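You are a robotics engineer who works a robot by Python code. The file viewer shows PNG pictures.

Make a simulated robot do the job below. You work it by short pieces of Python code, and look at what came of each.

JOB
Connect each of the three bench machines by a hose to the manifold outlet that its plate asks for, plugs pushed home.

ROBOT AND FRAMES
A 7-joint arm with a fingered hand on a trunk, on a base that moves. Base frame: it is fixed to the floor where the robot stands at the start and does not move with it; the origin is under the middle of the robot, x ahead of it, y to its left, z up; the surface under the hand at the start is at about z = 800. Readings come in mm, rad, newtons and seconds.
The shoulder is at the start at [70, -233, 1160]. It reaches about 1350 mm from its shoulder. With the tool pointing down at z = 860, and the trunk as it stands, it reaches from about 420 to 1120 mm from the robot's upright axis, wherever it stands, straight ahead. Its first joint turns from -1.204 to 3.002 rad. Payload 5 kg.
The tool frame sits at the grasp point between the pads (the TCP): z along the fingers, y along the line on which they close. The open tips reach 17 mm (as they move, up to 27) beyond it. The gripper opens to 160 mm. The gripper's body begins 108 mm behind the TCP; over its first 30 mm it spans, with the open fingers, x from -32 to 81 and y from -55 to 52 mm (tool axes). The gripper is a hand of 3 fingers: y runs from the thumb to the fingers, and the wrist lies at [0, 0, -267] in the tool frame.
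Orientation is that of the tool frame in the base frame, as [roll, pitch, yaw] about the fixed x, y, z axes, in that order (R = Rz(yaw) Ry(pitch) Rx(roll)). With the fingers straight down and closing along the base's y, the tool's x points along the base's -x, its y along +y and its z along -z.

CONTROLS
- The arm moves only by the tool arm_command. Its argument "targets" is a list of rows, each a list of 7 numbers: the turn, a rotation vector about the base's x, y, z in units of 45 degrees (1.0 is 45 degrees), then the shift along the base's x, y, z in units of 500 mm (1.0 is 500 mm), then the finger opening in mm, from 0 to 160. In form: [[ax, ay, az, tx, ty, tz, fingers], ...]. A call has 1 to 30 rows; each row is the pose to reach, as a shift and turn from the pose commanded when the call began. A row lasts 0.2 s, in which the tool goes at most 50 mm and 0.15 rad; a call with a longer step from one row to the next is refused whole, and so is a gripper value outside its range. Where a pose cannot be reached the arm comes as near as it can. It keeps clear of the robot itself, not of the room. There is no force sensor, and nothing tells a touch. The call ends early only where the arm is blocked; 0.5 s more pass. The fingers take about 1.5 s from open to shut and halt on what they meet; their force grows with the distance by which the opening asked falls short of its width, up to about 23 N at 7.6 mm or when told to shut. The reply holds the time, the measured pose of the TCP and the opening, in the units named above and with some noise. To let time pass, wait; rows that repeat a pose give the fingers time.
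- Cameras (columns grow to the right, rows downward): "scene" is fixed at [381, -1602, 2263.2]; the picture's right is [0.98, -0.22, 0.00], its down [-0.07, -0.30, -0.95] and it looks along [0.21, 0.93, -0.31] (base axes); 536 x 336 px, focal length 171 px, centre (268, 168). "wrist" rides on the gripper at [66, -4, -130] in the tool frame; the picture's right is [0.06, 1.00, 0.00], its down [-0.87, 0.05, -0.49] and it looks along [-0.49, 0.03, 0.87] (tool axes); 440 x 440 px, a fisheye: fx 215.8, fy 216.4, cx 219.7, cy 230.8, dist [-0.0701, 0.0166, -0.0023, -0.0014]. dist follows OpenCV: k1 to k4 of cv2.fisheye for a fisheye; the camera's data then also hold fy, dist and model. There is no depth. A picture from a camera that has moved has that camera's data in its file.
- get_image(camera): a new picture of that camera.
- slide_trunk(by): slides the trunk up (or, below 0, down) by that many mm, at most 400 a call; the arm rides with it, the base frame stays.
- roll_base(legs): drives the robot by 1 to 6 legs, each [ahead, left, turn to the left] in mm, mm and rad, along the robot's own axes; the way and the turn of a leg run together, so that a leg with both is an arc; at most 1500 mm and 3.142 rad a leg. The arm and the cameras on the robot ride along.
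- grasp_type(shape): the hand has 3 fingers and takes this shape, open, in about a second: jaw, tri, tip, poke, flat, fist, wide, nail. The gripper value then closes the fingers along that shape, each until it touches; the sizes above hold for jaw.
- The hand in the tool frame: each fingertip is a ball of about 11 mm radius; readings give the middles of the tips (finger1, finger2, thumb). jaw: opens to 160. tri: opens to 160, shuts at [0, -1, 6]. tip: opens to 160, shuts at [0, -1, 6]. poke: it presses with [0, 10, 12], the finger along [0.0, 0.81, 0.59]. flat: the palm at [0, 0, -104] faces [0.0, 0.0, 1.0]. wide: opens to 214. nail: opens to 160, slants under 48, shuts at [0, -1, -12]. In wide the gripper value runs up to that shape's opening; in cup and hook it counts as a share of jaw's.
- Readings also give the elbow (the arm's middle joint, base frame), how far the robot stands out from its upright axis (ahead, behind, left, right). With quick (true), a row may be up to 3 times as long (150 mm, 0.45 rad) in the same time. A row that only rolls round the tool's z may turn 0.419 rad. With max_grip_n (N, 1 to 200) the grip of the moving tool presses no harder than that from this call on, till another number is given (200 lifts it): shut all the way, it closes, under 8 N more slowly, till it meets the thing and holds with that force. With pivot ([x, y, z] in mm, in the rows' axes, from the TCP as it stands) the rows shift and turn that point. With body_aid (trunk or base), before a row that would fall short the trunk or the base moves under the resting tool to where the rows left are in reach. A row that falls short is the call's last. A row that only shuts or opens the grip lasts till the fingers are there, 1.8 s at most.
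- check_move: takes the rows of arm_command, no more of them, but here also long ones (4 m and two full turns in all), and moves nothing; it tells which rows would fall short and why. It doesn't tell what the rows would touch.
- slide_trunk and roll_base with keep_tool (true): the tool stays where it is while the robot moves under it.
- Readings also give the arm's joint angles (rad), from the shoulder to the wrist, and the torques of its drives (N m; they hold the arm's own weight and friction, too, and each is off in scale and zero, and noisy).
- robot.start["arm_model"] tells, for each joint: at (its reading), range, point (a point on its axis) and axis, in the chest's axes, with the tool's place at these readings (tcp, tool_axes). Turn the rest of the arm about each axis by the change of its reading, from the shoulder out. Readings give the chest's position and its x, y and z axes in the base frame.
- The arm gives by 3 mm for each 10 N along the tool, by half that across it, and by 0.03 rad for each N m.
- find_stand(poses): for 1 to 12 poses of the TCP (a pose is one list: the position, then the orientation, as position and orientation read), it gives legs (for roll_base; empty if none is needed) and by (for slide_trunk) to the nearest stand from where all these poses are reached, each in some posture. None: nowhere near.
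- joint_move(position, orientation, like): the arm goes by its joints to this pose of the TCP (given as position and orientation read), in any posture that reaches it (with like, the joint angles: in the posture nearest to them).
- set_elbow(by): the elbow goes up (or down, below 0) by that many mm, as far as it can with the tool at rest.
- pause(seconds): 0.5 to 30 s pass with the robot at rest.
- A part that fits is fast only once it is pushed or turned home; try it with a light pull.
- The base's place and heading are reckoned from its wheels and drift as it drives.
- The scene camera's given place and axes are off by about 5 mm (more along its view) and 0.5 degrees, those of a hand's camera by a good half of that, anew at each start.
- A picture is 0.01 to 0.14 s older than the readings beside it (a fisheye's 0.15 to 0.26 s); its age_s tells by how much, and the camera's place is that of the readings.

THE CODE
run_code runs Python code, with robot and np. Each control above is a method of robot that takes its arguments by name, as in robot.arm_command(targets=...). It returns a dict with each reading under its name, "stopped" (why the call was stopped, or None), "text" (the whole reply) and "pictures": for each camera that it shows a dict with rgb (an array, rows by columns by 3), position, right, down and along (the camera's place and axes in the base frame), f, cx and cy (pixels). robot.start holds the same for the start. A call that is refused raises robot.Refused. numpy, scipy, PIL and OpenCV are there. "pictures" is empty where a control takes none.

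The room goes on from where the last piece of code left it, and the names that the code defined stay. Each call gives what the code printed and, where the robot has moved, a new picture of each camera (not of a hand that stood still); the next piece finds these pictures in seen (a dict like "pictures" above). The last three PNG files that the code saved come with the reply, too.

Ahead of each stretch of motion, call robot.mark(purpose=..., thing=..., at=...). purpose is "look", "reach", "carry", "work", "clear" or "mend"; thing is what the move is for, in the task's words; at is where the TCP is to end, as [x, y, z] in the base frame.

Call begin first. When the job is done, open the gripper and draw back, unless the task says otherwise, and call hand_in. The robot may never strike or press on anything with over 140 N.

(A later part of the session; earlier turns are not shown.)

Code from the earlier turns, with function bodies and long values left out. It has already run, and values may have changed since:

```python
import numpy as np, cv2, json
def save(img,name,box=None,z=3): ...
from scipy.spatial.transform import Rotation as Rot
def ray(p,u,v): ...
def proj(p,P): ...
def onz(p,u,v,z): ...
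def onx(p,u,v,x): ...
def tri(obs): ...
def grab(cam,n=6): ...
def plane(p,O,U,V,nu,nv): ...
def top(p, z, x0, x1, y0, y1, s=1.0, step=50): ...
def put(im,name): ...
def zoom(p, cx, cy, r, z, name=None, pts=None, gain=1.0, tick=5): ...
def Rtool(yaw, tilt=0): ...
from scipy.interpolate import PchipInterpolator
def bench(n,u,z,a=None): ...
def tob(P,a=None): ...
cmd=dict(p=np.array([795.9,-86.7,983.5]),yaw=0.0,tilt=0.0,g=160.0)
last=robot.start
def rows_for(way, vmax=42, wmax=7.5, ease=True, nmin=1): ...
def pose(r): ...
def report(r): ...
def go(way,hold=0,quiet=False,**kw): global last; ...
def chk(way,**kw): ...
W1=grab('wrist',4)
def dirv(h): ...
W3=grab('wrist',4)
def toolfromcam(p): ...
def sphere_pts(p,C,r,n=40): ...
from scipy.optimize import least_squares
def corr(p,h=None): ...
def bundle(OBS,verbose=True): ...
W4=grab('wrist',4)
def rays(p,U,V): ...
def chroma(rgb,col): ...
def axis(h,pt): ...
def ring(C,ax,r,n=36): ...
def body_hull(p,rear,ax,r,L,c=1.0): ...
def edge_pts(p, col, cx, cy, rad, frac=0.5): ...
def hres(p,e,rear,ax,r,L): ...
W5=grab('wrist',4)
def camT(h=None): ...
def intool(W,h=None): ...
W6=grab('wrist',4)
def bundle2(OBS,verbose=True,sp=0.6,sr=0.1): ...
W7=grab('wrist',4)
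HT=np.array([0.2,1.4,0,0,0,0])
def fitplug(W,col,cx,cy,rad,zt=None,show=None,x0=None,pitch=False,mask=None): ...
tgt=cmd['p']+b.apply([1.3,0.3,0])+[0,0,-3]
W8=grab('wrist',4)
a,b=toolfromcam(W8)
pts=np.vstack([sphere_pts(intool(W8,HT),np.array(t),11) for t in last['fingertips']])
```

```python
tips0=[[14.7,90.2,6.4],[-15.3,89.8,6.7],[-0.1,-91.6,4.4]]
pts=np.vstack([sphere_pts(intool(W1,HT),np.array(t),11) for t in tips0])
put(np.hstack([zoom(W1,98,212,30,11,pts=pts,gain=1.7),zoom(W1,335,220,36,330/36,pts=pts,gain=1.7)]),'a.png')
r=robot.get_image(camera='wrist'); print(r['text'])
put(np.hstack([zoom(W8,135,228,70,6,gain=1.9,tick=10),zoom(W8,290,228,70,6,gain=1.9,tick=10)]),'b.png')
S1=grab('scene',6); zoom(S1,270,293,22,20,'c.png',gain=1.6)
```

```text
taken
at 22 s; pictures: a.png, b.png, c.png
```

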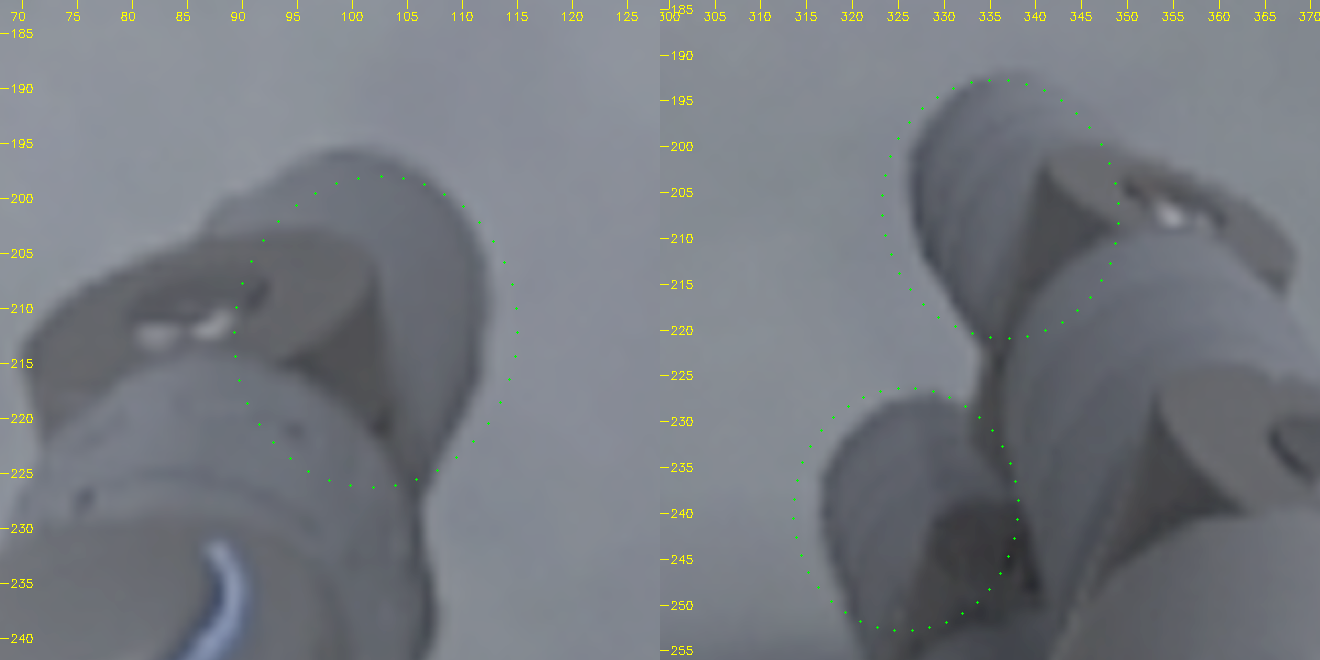

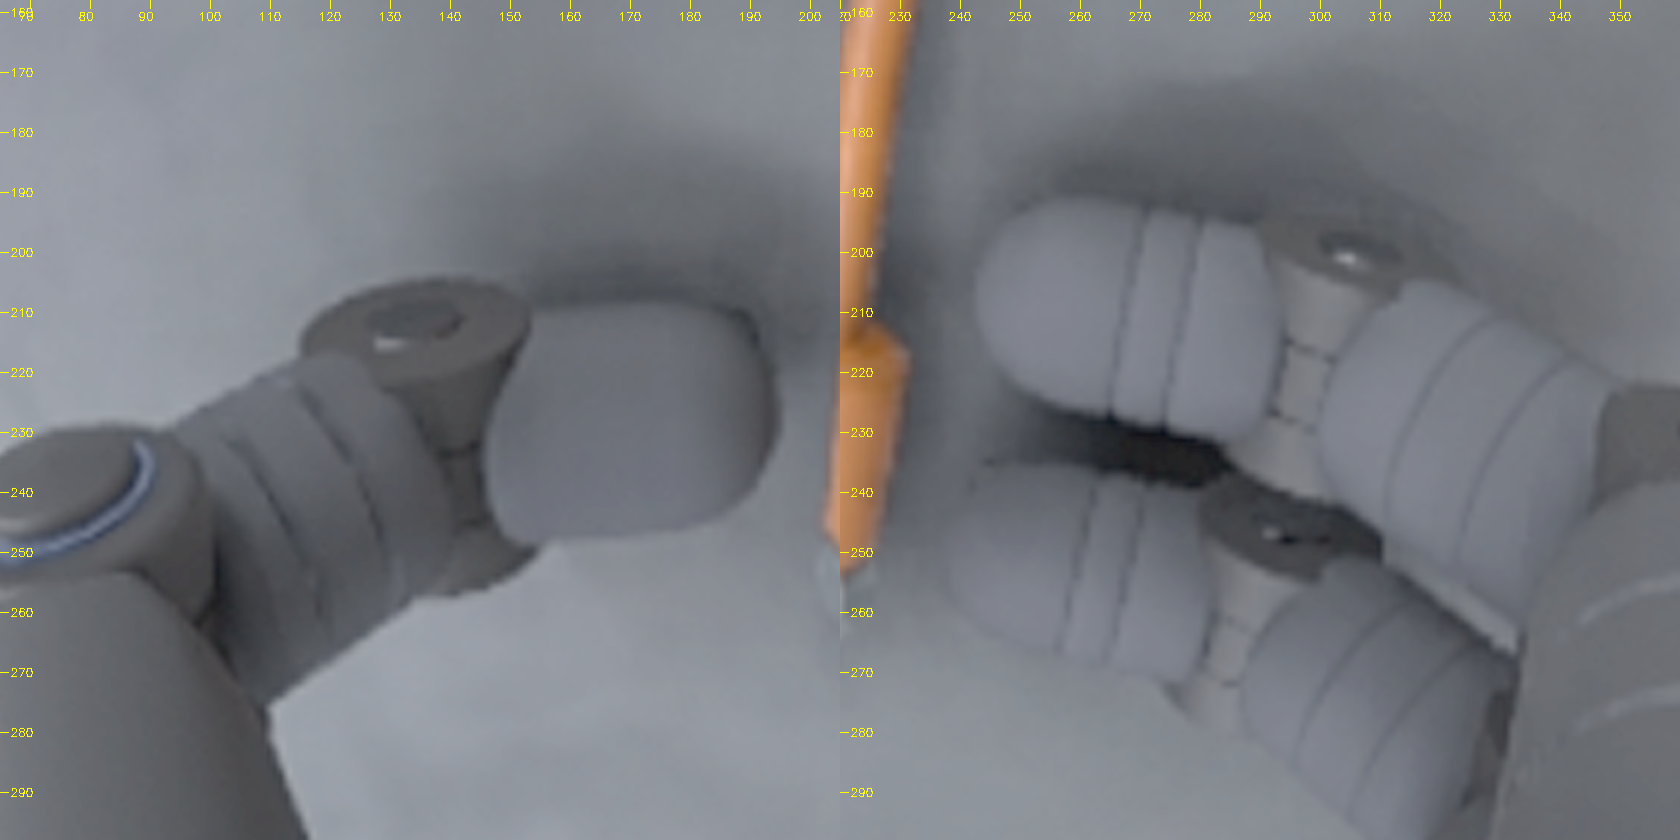

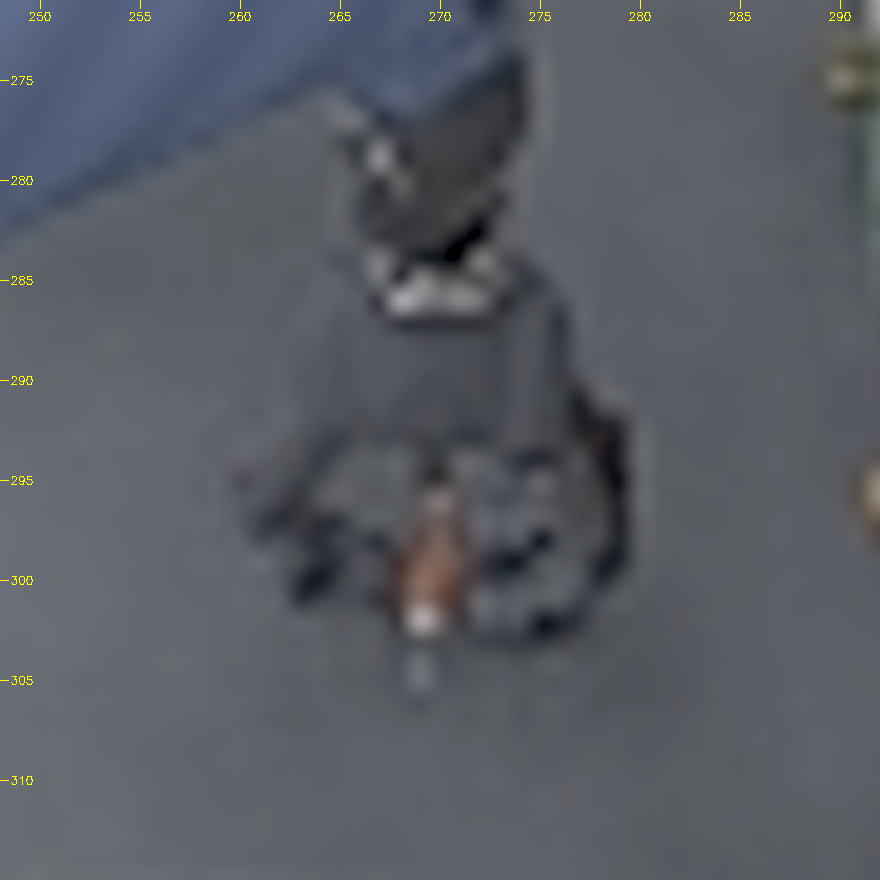

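```python
HT=np.array([0.2,1.4,4.0,0,0,0])
x,e=fitplug(W8,'orange',218,232,30)
tgt=cmd['p']+b.apply([-1.2,-0.3,0])+[0,0,-3]
r=go([(tgt,cmd['yaw'],0,27)],nmin=2)
W8=grab('wrist',4)
a,b=toolfromcam(W8);print(a.round(1),b.as_euler('xyz',degrees=True).round(2),W8['age_s'])
pts=np.vstack([sphere_pts(intool(W8,HT),np.array(t),11) for t in last['fingertips']])
zoom(W8,220,235,60,10,'b.png',pts,gain=1.7,tick=10)
x,e=fitplug(W8,'orange',218,232,30)
```

```text
rear [ 7.   -0.74 -8.15] dir [183.9   0. ] r,L 7.5 24.2 res 0.15 84
t 22.6 stopped None pos [ 607.8 -626.9  799.1] err [-0.5 -0.1  5.6] rot err [-0.2  -0.1   0.27] grip 27.2
 tips [[15.5, 23.6, -12.0], [-15.7, 22.7, -11.3], [0.5, -25.6, -14.5]] q [2.234, 1.347, -2.363, 1.88, -1.389, 0.08, 2.302] tau [23.88, -33.48, 11.01, -0.7, 0.58, -1.05, 0.78] elbow [208.4, -774.9, 1234.6]
[ 608.2 -626.4  798.1] [1.7995e+02 1.7000e-01 7.5990e+01] 0.226
rear [ 7.17 -0.96 -8.91] dir [183.8   0. ] r,L 7.5 24.2 res 0.14 85
at 23 s; pictures: scene, wrist, b.png
```

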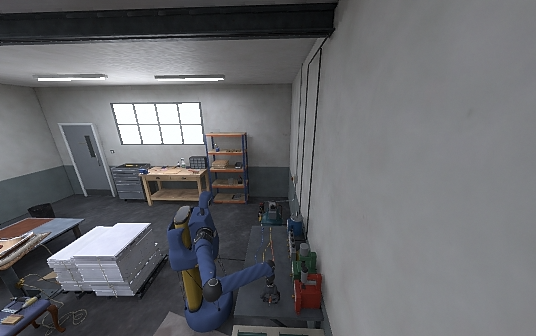

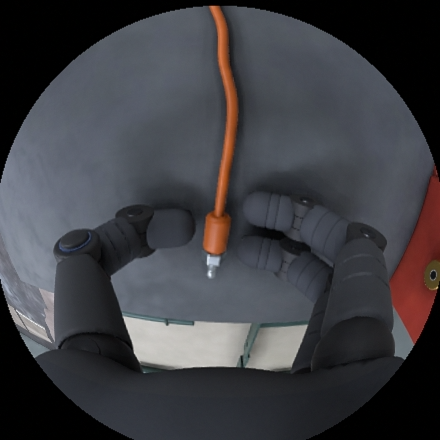

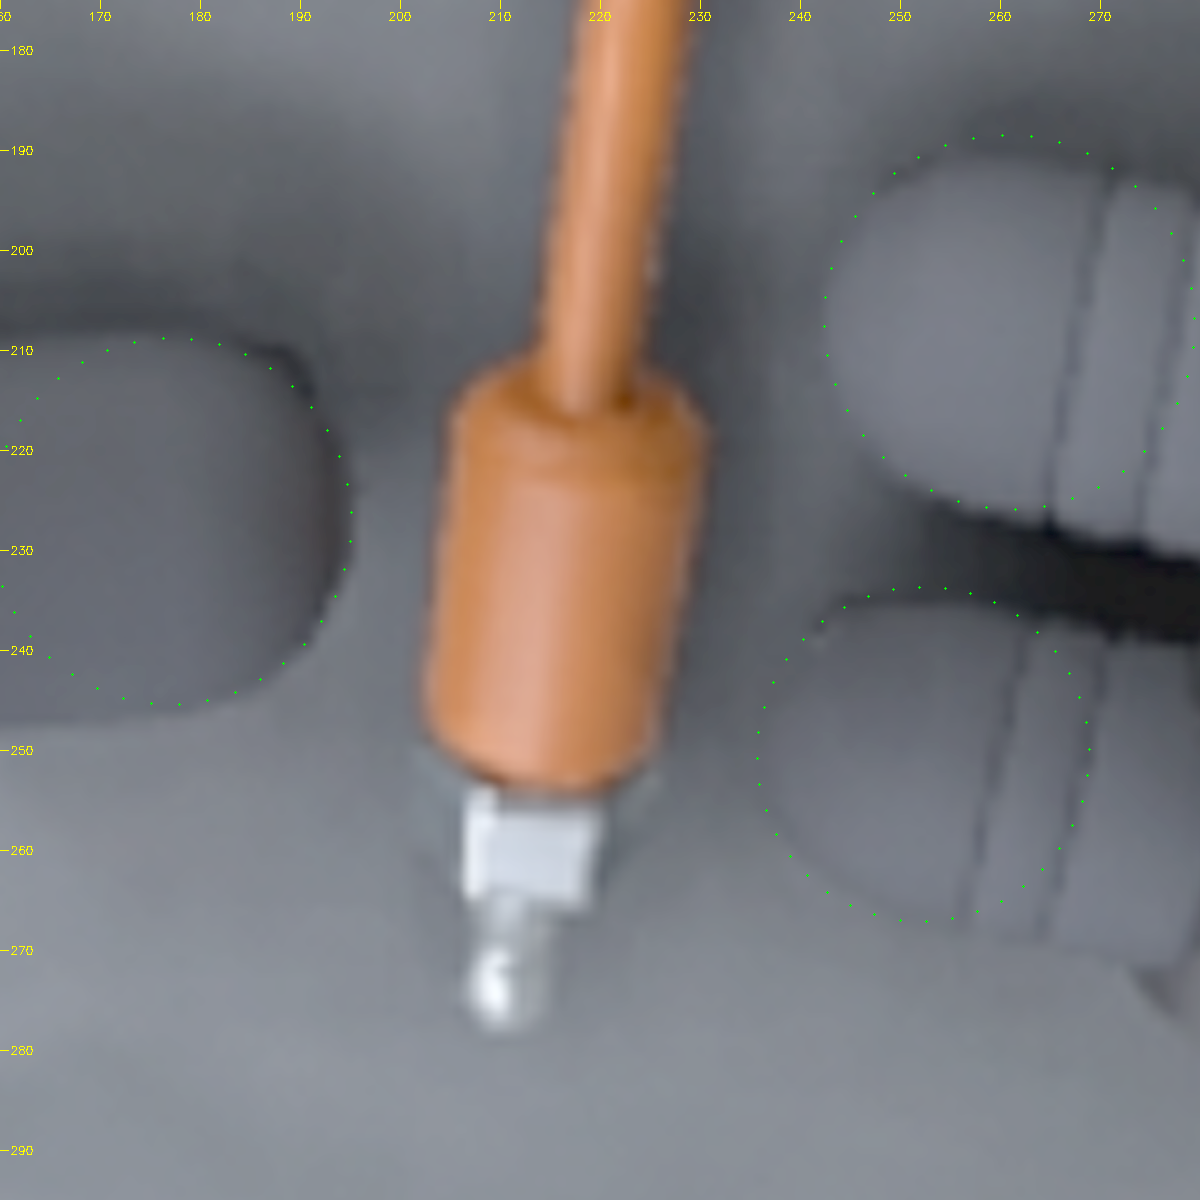

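```python
tgt=cmd['p']+b.apply([-0.7,0,0])+[0,0,1.5]
r=go([(tgt,cmd['yaw'],0,0)],nmin=1,hold=2,max_grip_n=5)
W9=grab('wrist',3)
x,e=fitplug(W9,'orange',217,232,30)
pts=np.vstack([sphere_pts(intool(W9,HT),np.array(t),11) for t in last['fingertips']])
zoom(W9,220,235,55,10,'a.png',pts,gain=1.7,tick=10)
```

```text
t 23.7 stopped None pos [ 608.8 -628.5  798.1] err [ 0.7 -1.   3.1] rot err [-0.09 -0.13  0.27] grip 11.1
 tips [[15.2, 13.4, -12.1], [-14.5, 15.5, -12.1], [0.5, -19.1, -13.1]] q [2.236, 1.349, -2.361, 1.878, -1.391, 0.082, 2.299] tau [25.71, -34.14, 12.94, 0.99, 0.35, -0.62, 0.69] elbow [206.1, -776.0, 1234.0]
rear [ 7.58 -0.53 -6.92] dir [185.4   0. ] r,L 7.5 24.2 res 0.29 85
at 24 s; pictures: scene, wrist, a.png
```

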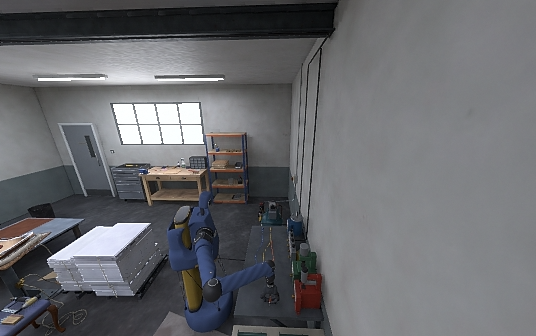

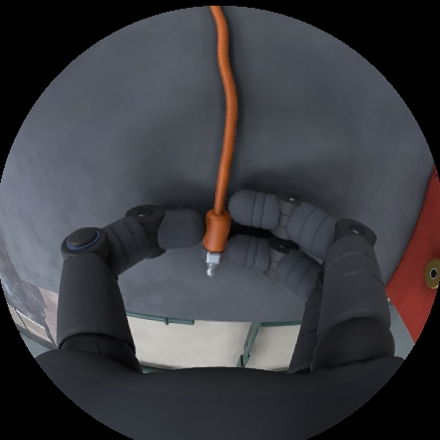

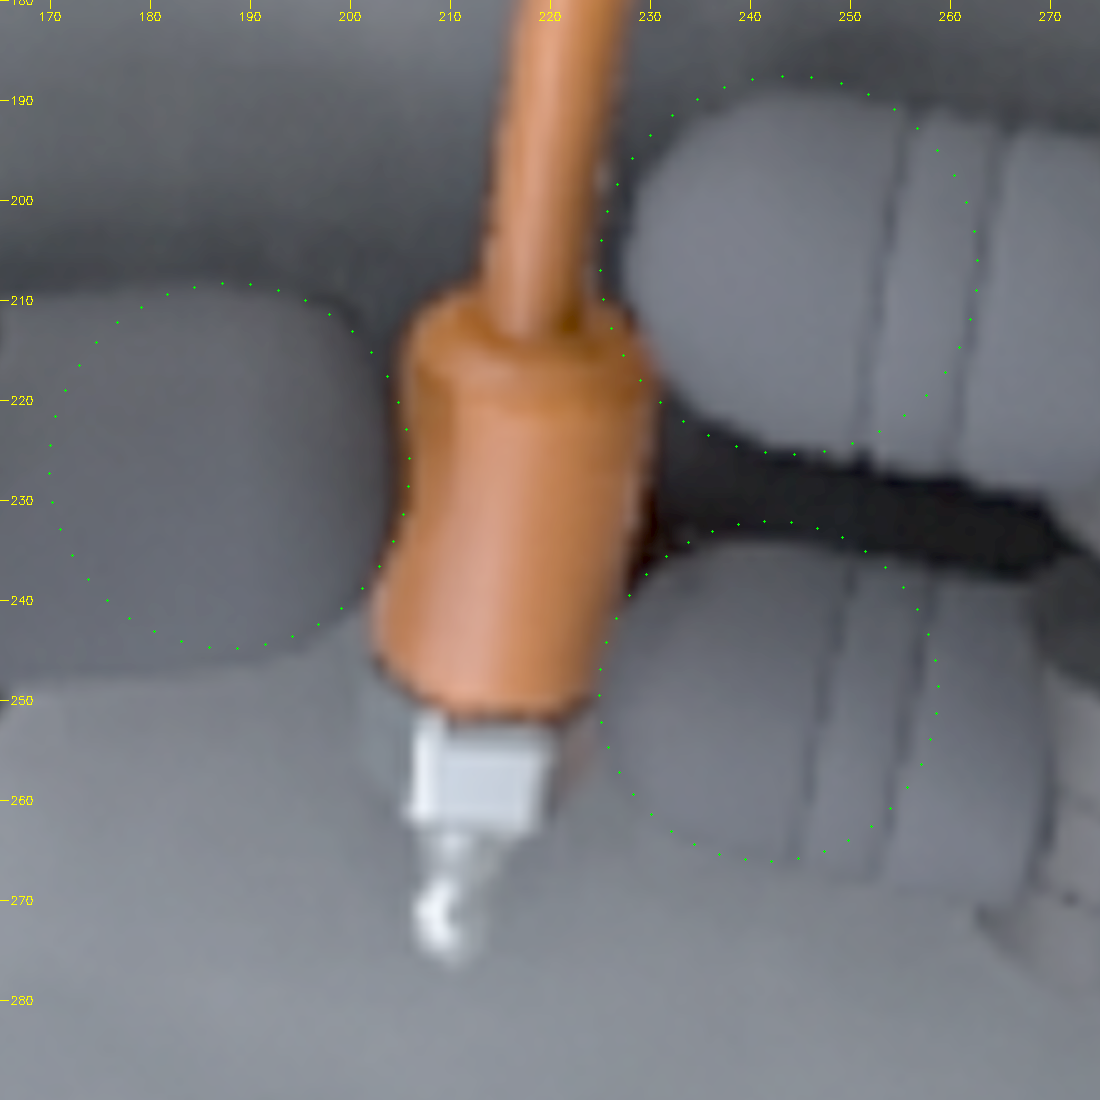

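```python
robot.mark(purpose='carry',thing='orange hose plug to the bench stapler',at=[716,-658,852])
p0=cmd['p'].copy()
r=go([(p0+[0,0,24],cmd['yaw'],0,0)],vmax=8,ease=False)
W10=grab('wrist',3)
pts=np.vstack([sphere_pts(intool(W10,HT),np.array(t),11) for t in last['fingertips']])
zoom(W10,220,235,55,10,'a.png',pts,gain=1.7,tick=10)
```

```text
t 24.8 stopped None pos [ 609.  -628.3  821.1] err [ 0.9 -0.8  2.1] rot err [-0.09 -0.13  0.27] grip 4.2
 tips [[14.6, 11.2, -11.8], [-15.3, 10.8, -11.8], [0.2, -15.4, -13.9]] q [2.258, 1.353, -2.335, 1.881, -1.435, 0.098, 2.299] tau [28.16, -37.26, 13.56, -0.84, 0.48, -0.8, 0.85] elbow [200.2, -776.2, 1235.7]
at 25 s; pictures: scene, wrist, a.png
```

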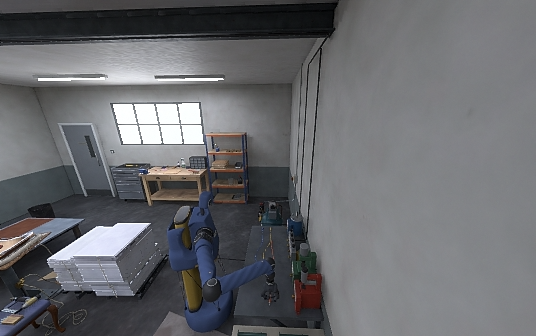

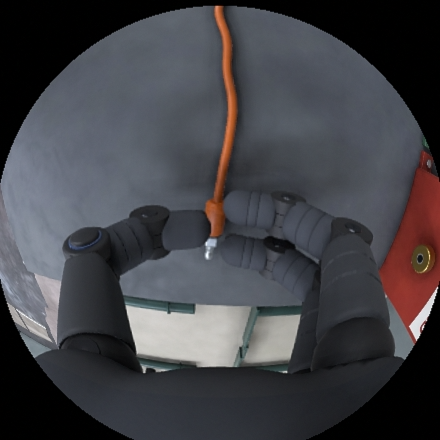

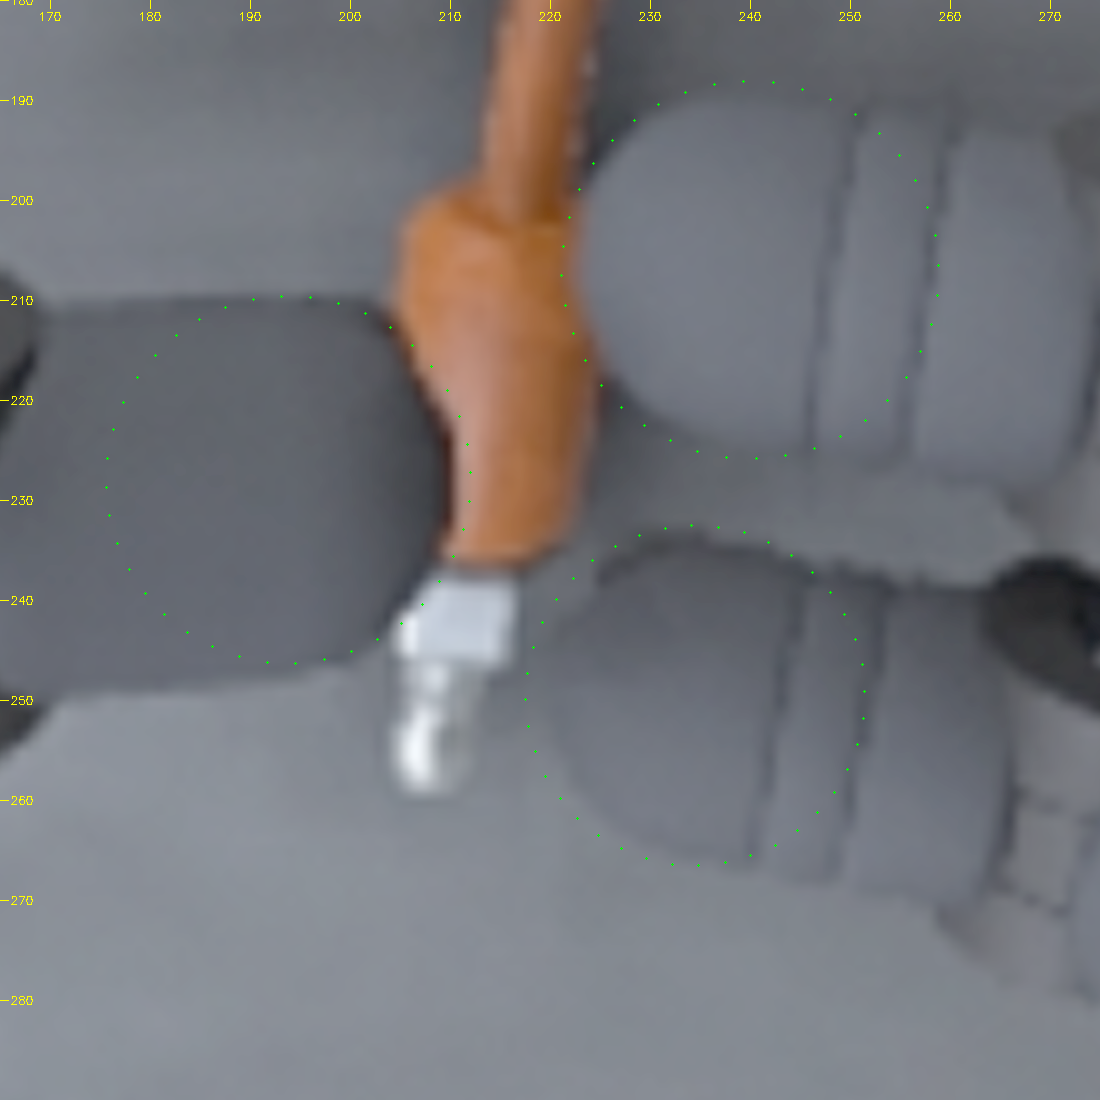

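```python
cmd['roll']=0.0
def Rtool(yaw,tilt=0,roll=0):
    return Rot.from_euler('z',yaw,degrees=True)*Rot.from_euler('y',-tilt,degrees=True)*Rot.from_euler('x',roll,degrees=True)*Rot.from_matrix(np.diag([-1,1,-1.]))
def Rcmd(): return Rtool(cmd['yaw'],cmd['tilt'],cmd['roll'])
def rows_for(way,vmax=42,wmax=7.5,ease=True,nmin=1):
    # way: list of (p,yaw,tilt,g[,roll])
    K=[np.r_[cmd['p'],cmd['yaw'],cmd['tilt'],cmd['g'],cmd['roll']]]+[np.r_[np.asarray(w[0],float),w[1],w[2],w[3],w[4] if len(w)>4 else cmd['roll']] for w in way]
    K=np.array(K); D=np.diff(K,axis=0)
    L=np.maximum(np.maximum(np.linalg.norm(D[:,:3],axis=1)/vmax,np.linalg.norm(D[:,[3,4,6]],axis=1)/wmax),1e-3)
    T=np.r_[0,np.cumsum(L)]
    f=PchipInterpolator(T,K) if len(K)>2 else (lambda t:K[0]+np.outer(t/T[-1],K[1]-K[0]))
    n=max(nmin,int(np.ceil(T[-1]))+(2 if ease and T[-1]>1.5 else 0))
    R0=Rcmd()
    while True:
        w=np.ones(n)
        if ease and n>=4: w[0]=.45;w[-1]=.3;w[-2]=.7
        t=np.cumsum(w)/w.sum()*T[-1]; Q=f(t)
        Rs=[R0]+[Rtool(q[3],q[4],q[6]) for q in Q]
        dp=np.linalg.norm(np.diff(np.vstack([K[0,:3],Q[:,:3]]),axis=0),axis=1).max()
        dr=max((Rs[i+1]*Rs[i].inv()).magnitude() for i in range(n))
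        if dp<49 and dr<0.147: break
        n+=1
    rows=[list(np.r_[(R*R0.inv()).as_rotvec()/(np.pi/4),(q[:3]-cmd['p'])/500,np.clip(q[5],0,160)]) for R,q in zip(Rs[1:],Q)]
    return [[float(x) for x in r] for r in rows],Q
def report(r):
    p,R=pose(r); e=(R*Rcmd().inv()).as_rotvec(degrees=True)
    print('t',r['time_s'],'stopped',r['stopped'],'pos',p,'err',np.round(p-cmd['p'],1),'rot err',np.round(e,2),'grip',r['grip_width'])
    print(' tips',r['fingertips'],'q',r['joint angles'],'tau',r['joint torques'])
def go(way,hold=0,quiet=False,gfirst=False,**kw):
    global last
    extra={k:kw.pop(k) for k in list(kw) if k in('max_grip_n','body_aid')}
    rows,Q=rows_for(way,**kw); rows+= [list(rows[-1]) for _ in range(hold)]
    if gfirst:
        for r_ in rows: r_[6]=float(way[0][3])
    assert len(rows)<=30,len(rows)
    r=robot.arm_command(targets=rows,**extra); last=r
    q=Q[-1]; cmd.update(p=q[:3].copy(),yaw=q[3],tilt=q[4],g=q[5],roll=q[6])
    if r['stopped']: print('STOPPED',r['text'])
    if not quiet: report(r)
    return r
def grip(g,hold=0,**kw):
    global last
    r=robot.arm_command(targets=[[0,0,0,0,0,0,float(g)]]*(1+hold),**kw); last=r; cmd['g']=g; report(r); return r
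def look(name='a.png',cx=220,cy=235,rad=55,z=10,n=3):
    W=grab('wrist',n)
    pts=np.vstack([sphere_pts(intool(W,HT),np.array(t),11) for t in last['fingertips']])
    zoom(W,cx,cy,rad,z,name,pts,gain=1.6,tick=10); return W
print(Rtool(0,0,2.5).apply([0,-20,0]))  # thumb must go down
robot.mark(purpose='mend',thing='orange hose, right plug',at=[607,-630,798])
R=Rcmd()
tgt=cmd['p']+R.apply([-2.3,0.3,0]); tgt[2]=794.6
r=go([(np.r_[tgt[:2],cmd['p'][2]-3],cmd['yaw'],0,27,1.5),(np.r_[tgt[:2],803],cmd['yaw'],0,27,2.5),(tgt,cmd['yaw'],0,27,2.5)],vmax=7,gfirst=True,max_grip_n=200)
W11=look('a.png'); x,e=fitplug(W11,'orange',217,230,30)
```

```text
[  0.         -19.98096443  -0.87238775]
t 26.2 stopped None pos [ 606.4 -630.   799.4] err [-1.4 -0.2  4.8] rot err [0.03 0.11 0.22] grip 25.0
 tips [[15.1, 23.7, -11.2], [-14.6, 22.9, -10.6], [-0.2, -24.9, -14.9]] q [2.229, 1.382, -2.334, 1.902, -1.389, 0.038, 2.299] tau [25.96, -34.64, 12.7, 0.4, 1.28, -1.05, 0.73]
rear [ 9.65 -1.42 -7.29] dir [185.9   0. ] r,L 7.5 24.2 res 0.12 84
at 26 s; pictures: scene, wrist, a.png
```

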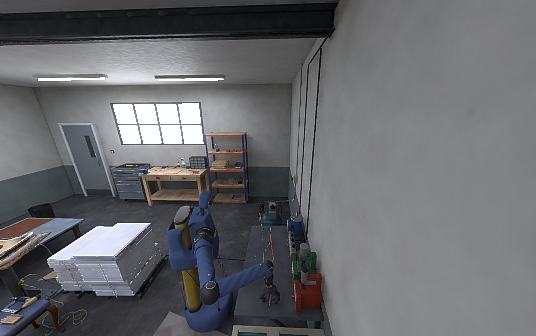

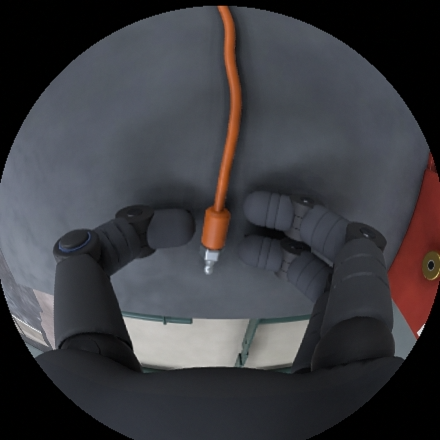

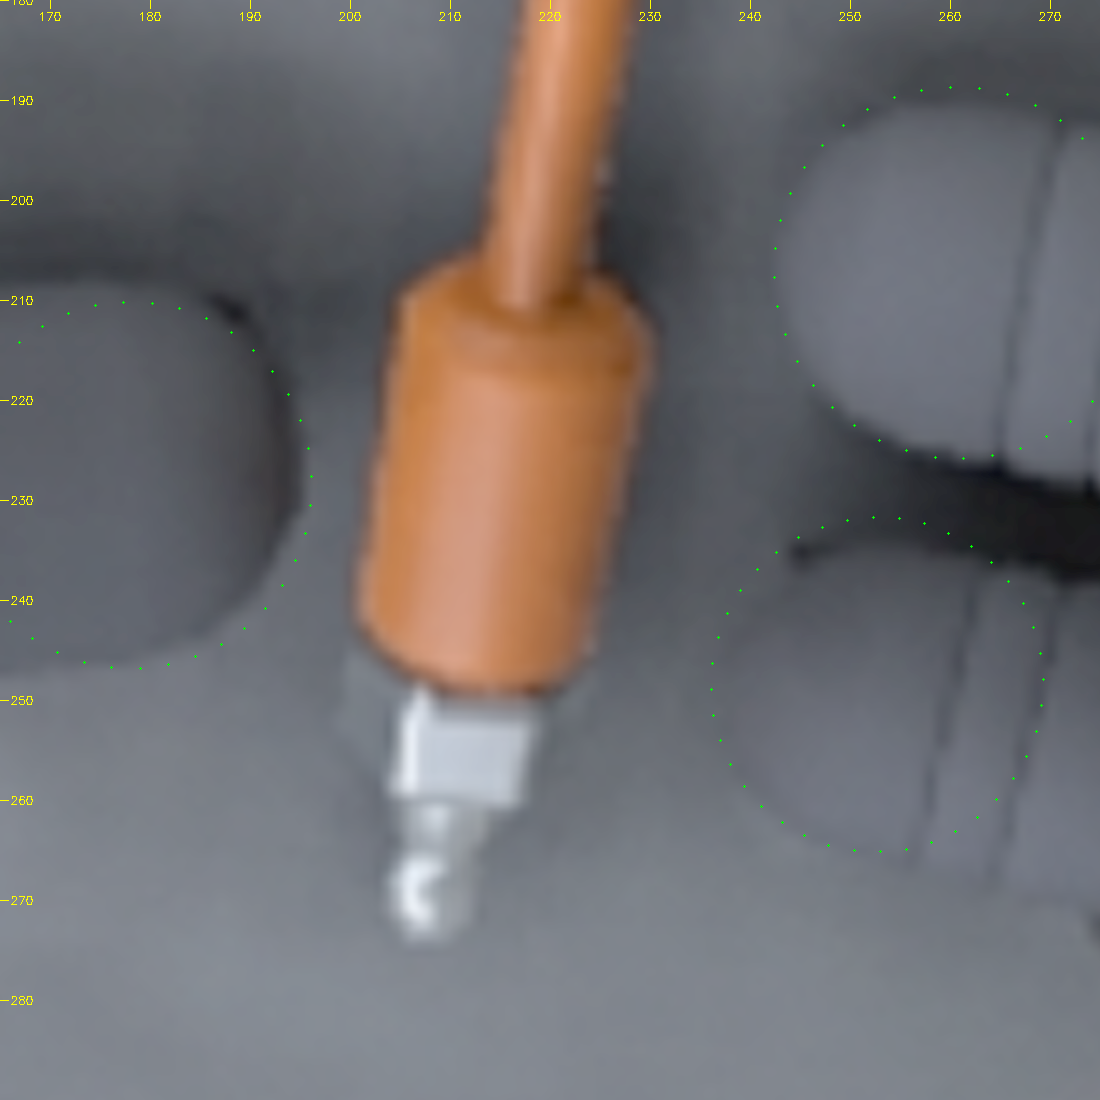

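```python
R=Rcmd()
r=go([(cmd['p']+R.apply([0,-0.8,0])+[0,0,-0.3],cmd['yaw'],0,25,0.0)],nmin=1)
r=grip(0,hold=4,max_grip_n=12)
W12=look('a.png')
```

```text
t 26.9 stopped None pos [ 606.3 -629.5  799. ] err [-0.7  0.1  4.7] rot err [-0.11 -0.19 -0.07] grip 25.4
 tips [[15.2, 23.1, -12.1], [-15.5, 23.3, -12.4], [0.3, -24.1, -13.0]] q [2.217, 1.358, -2.334, 1.878, -1.401, 0.075, 2.299] tau [24.96, -31.05, 10.88, 1.16, 0.34, -0.7, 0.67]
t 28.2 stopped None pos [ 607.8 -629.5  797.5] err [0.8 0.1 3.2] rot err [-0.11 -0.19 -0.07] grip 11.5
 tips [[15.7, 13.7, -12.0], [-15.4, 13.9, -12.3], [-0.3, -17.6, -15.0]] q [2.215, 1.358, -2.335, 1.88, -1.4, 0.073, 2.299] tau [27.17, -32.43, 13.19, 1.22, 0.18, -0.65, 0.77]
at 28 s; pictures: scene, wrist, a.png
```

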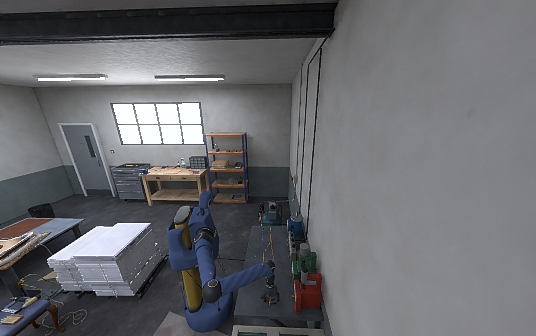

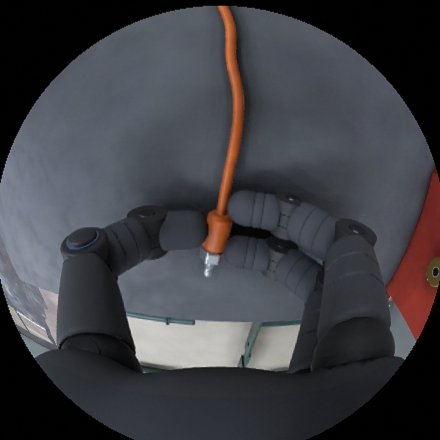

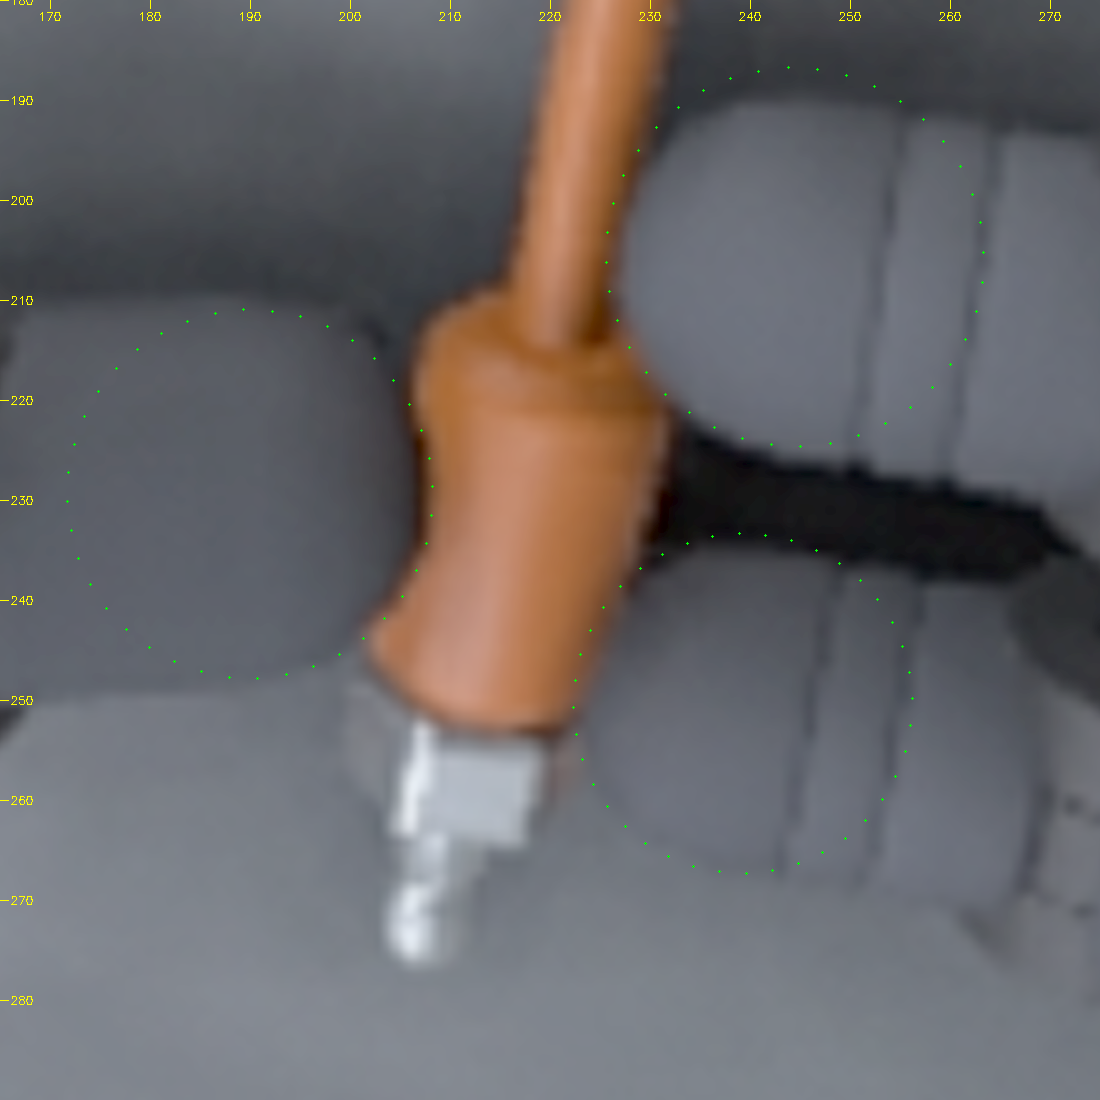

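```python
robot.mark(purpose='carry',thing='orange hose plug to the bench stapler',at=[716,-658,852])
r=go([(cmd['p']+[0,0,8],cmd['yaw'],0,0)],vmax=4,ease=False)
W13=look('a.png')
```

```text
t 29.2 stopped None pos [ 605.3 -631.5  805. ] err [-1.7 -1.9  2.7] rot err [-0.08 -0.07 -0.07] grip 8.1
 tips [[15.5, 13.3, -11.4], [-15.0, 12.7, -12.3], [1.0, -17.0, -13.1]] q [2.222, 1.361, -2.328, 1.88, -1.415, 0.079, 2.297] tau [28.1, -34.35, 14.91, -0.22, 0.58, -0.85, 0.82]
at 29 s; pictures: scene, wrist, a.png
```

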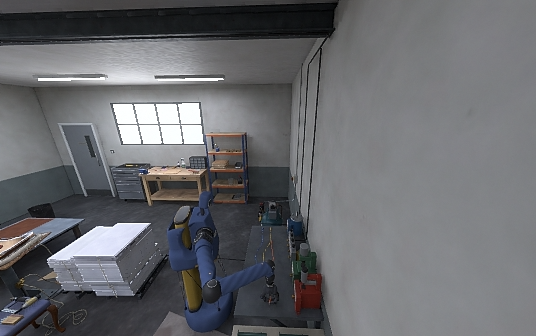

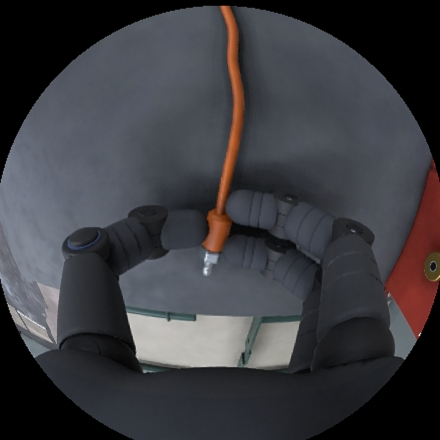

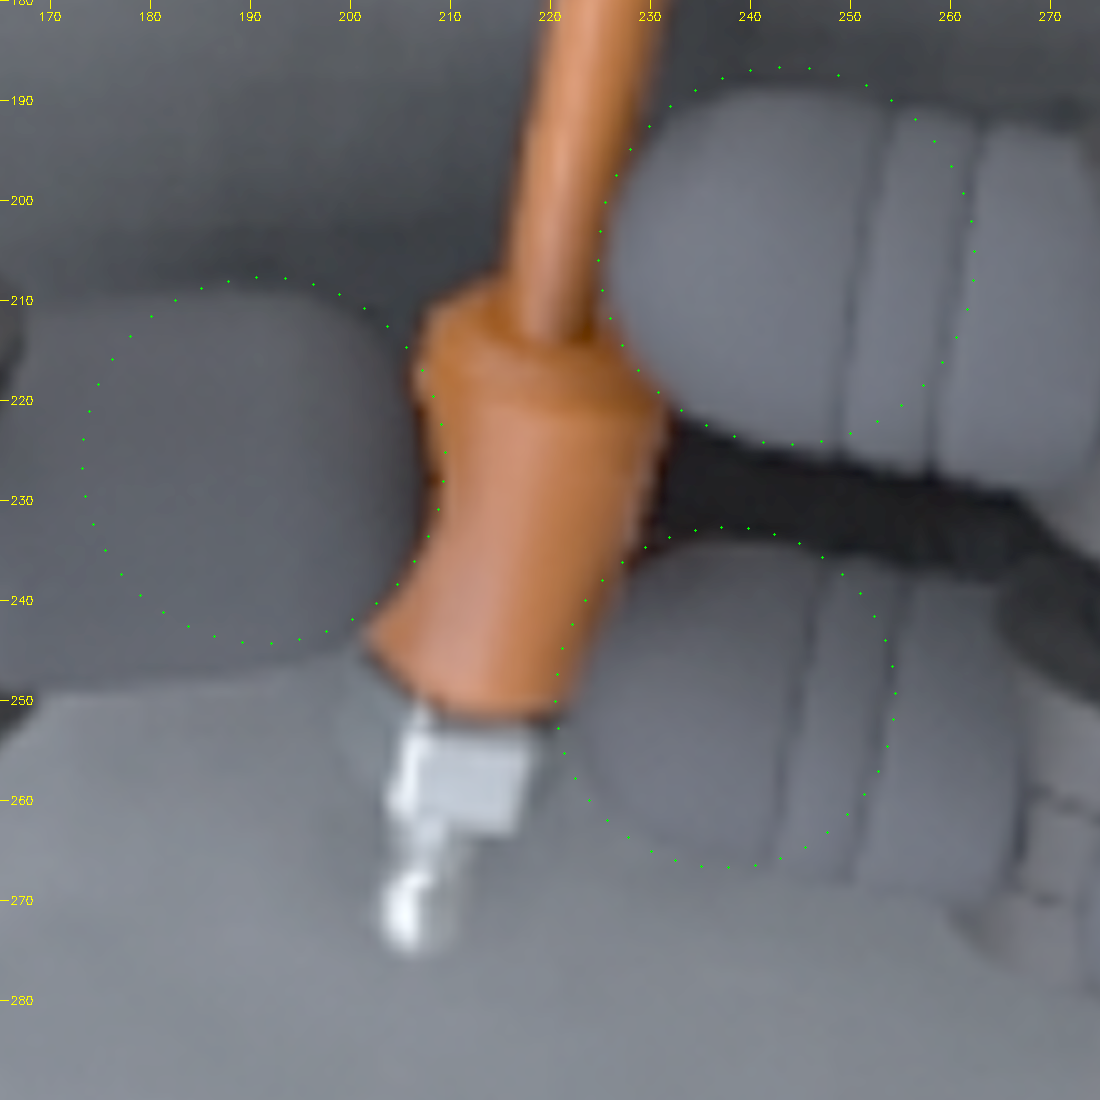

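```python
r=go([(cmd['p']+[2,0,24],cmd['yaw']+3,0,0)],vmax=8,ease=False)
W14=look('a.png')
```

```text
t 30.6 stopped None pos [ 610.1 -631.1  829.5] err [ 1.1 -1.5  3.2] rot err [-0.18  0.   -0.2 ] grip 7.8
 tips [[15.1, 13.0, -12.0], [-15.0, 12.7, -12.3], [1.0, -17.0, -13.1]] q [2.246, 1.361, -2.3, 1.876, -1.461, 0.098, 2.244] tau [28.15, -36.09, 13.9, -0.61, 0.4, -1.02, 0.56]
at 31 s; pictures: scene, wrist, a.png
```

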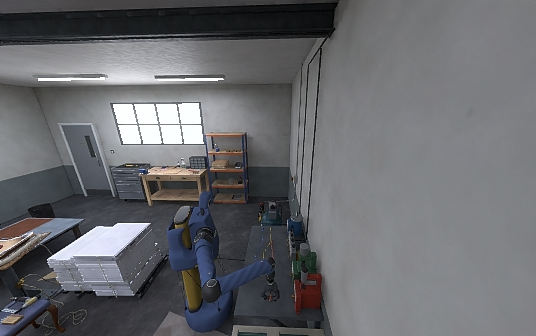

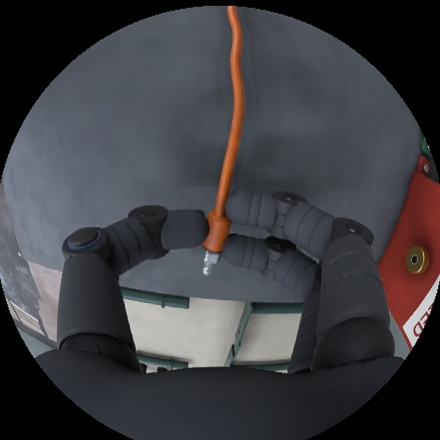

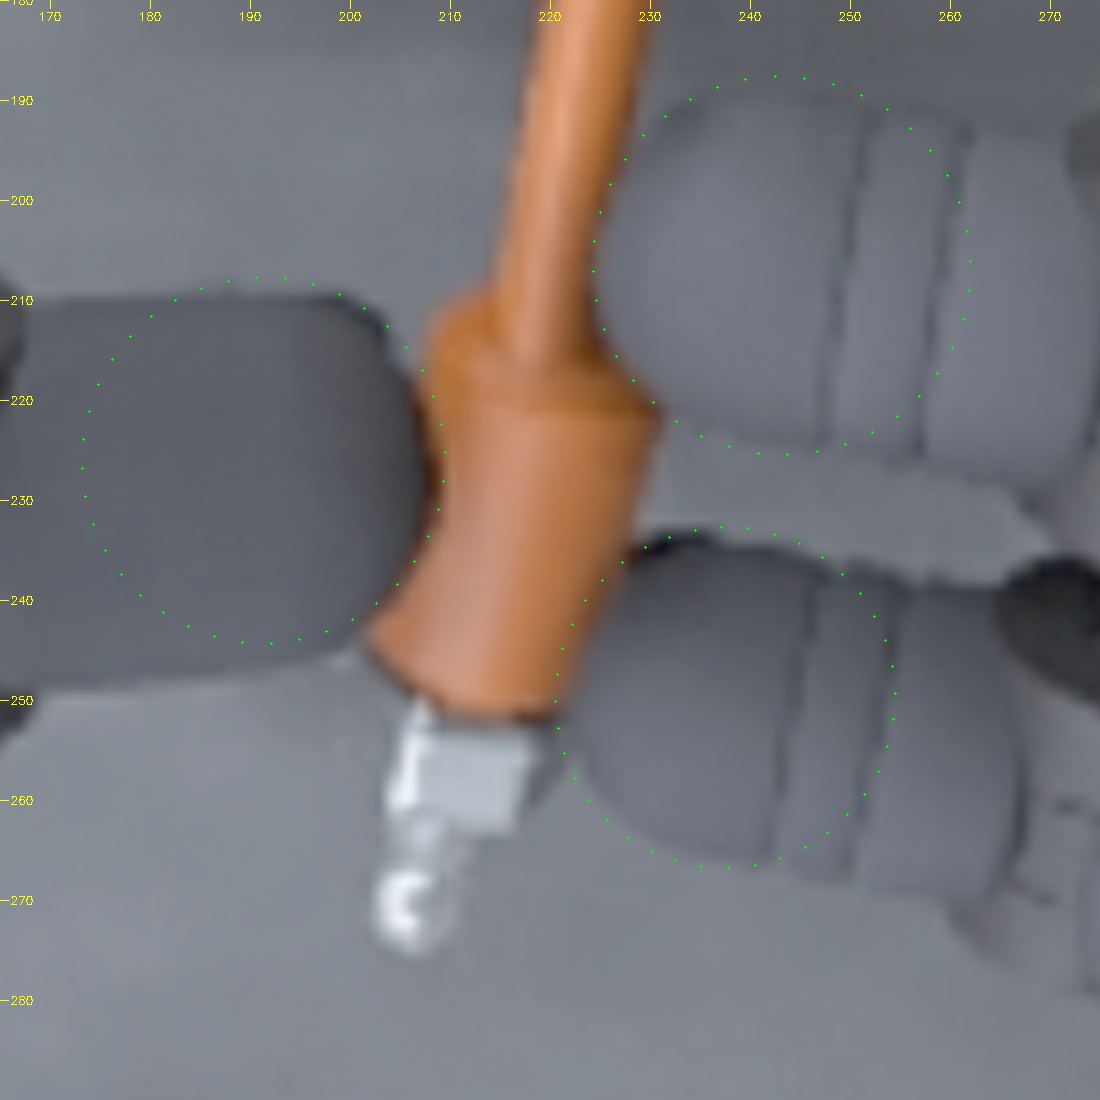

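```python
def frame(h,pt,rl=0):
    # plug frame in tool axes: e1 along the plug, e3 'up' (toward the palm)
    e1=axis(h,pt); e2=np.cross([0,0,-1.],e1); e2/=np.linalg.norm(e2); e3=np.cross(e1,e2)
    c,s_=np.cos(np.radians(rl)),np.sin(np.radians(rl))
    return e1,c*e2+s_*e3,-s_*e2+c*e3
def plugview(T,rear,h,pt,up,z=14):
    e1,e2,e3=frame(h,pt)
    im=plane(T,np.array(rear)-5*e1+12*e2+up*e3,e1/z,-e2/z,58*z,24*z).copy()
    for s_ in range(0,52,2):
        c=(s_+5)*z; cv2.line(im,(c,0),(c,14 if s_%10==0 else 7),(255,255,0),1)
        if s_%10==0: cv2.putText(im,str(s_),(c-6,28),0,0.45,(255,255,0),1)
    for y in range(-10,11,2): cv2.line(im,(0,(12+y)*z),(14 if y==0 else 7,(12+y)*z),(255,255,0),1)
    return im
x8,_=fitplug(W8,'orange',218,232,30); x11,_=fitplug(W11,'orange',217,230,30)
put(np.vstack([plugview(intool(W8,HT),x8[:3],x8[3],0,0,18),plugview(intool(W8,HT),x8[:3],x8[3],0,7.2,18),plugview(intool(W11,HT),x11[:3],x11[3],0,0,18)]),'a.png')
# side-on picture from W6 (plug across the view)
C=corr(W6,HT); e6=edge_pts(W6,'orange',238,69.5,20)
s=least_squares(lambda x:hres(C,e6,x[:3],axis(x[3],0),7.5,24.2),[609,-618,807,-106],loss='soft_l1',f_scale=0.3); print(s.x,np.median(abs(s.fun)))
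e1=axis(s.x[3],0);e2=np.cross([0,0,1],e1);z=18
im=plane(C,s.x[:3]-5*e1+12*e2,e1/z,-e2/z,58*z,24*z).copy()
for s_ in range(0,52,2): cv2.line(im,((s_+5)*z,0),((s_+5)*z,14 if s_%10==0 else 7),(255,255,0),1)
put(im,'b.png')
```

```text
rear [ 7.17 -0.96 -8.91] dir [183.8   0. ] r,L 7.5 24.2 res 0.14 85
rear [ 9.65 -1.42 -7.29] dir [185.9   0. ] r,L 7.5 24.2 res 0.12 84
[ 608.4637253  -619.58522919  808.3667901  -107.3968924 ] 0.1270176297756933
at 31 s; pictures: a.png, b.png
```

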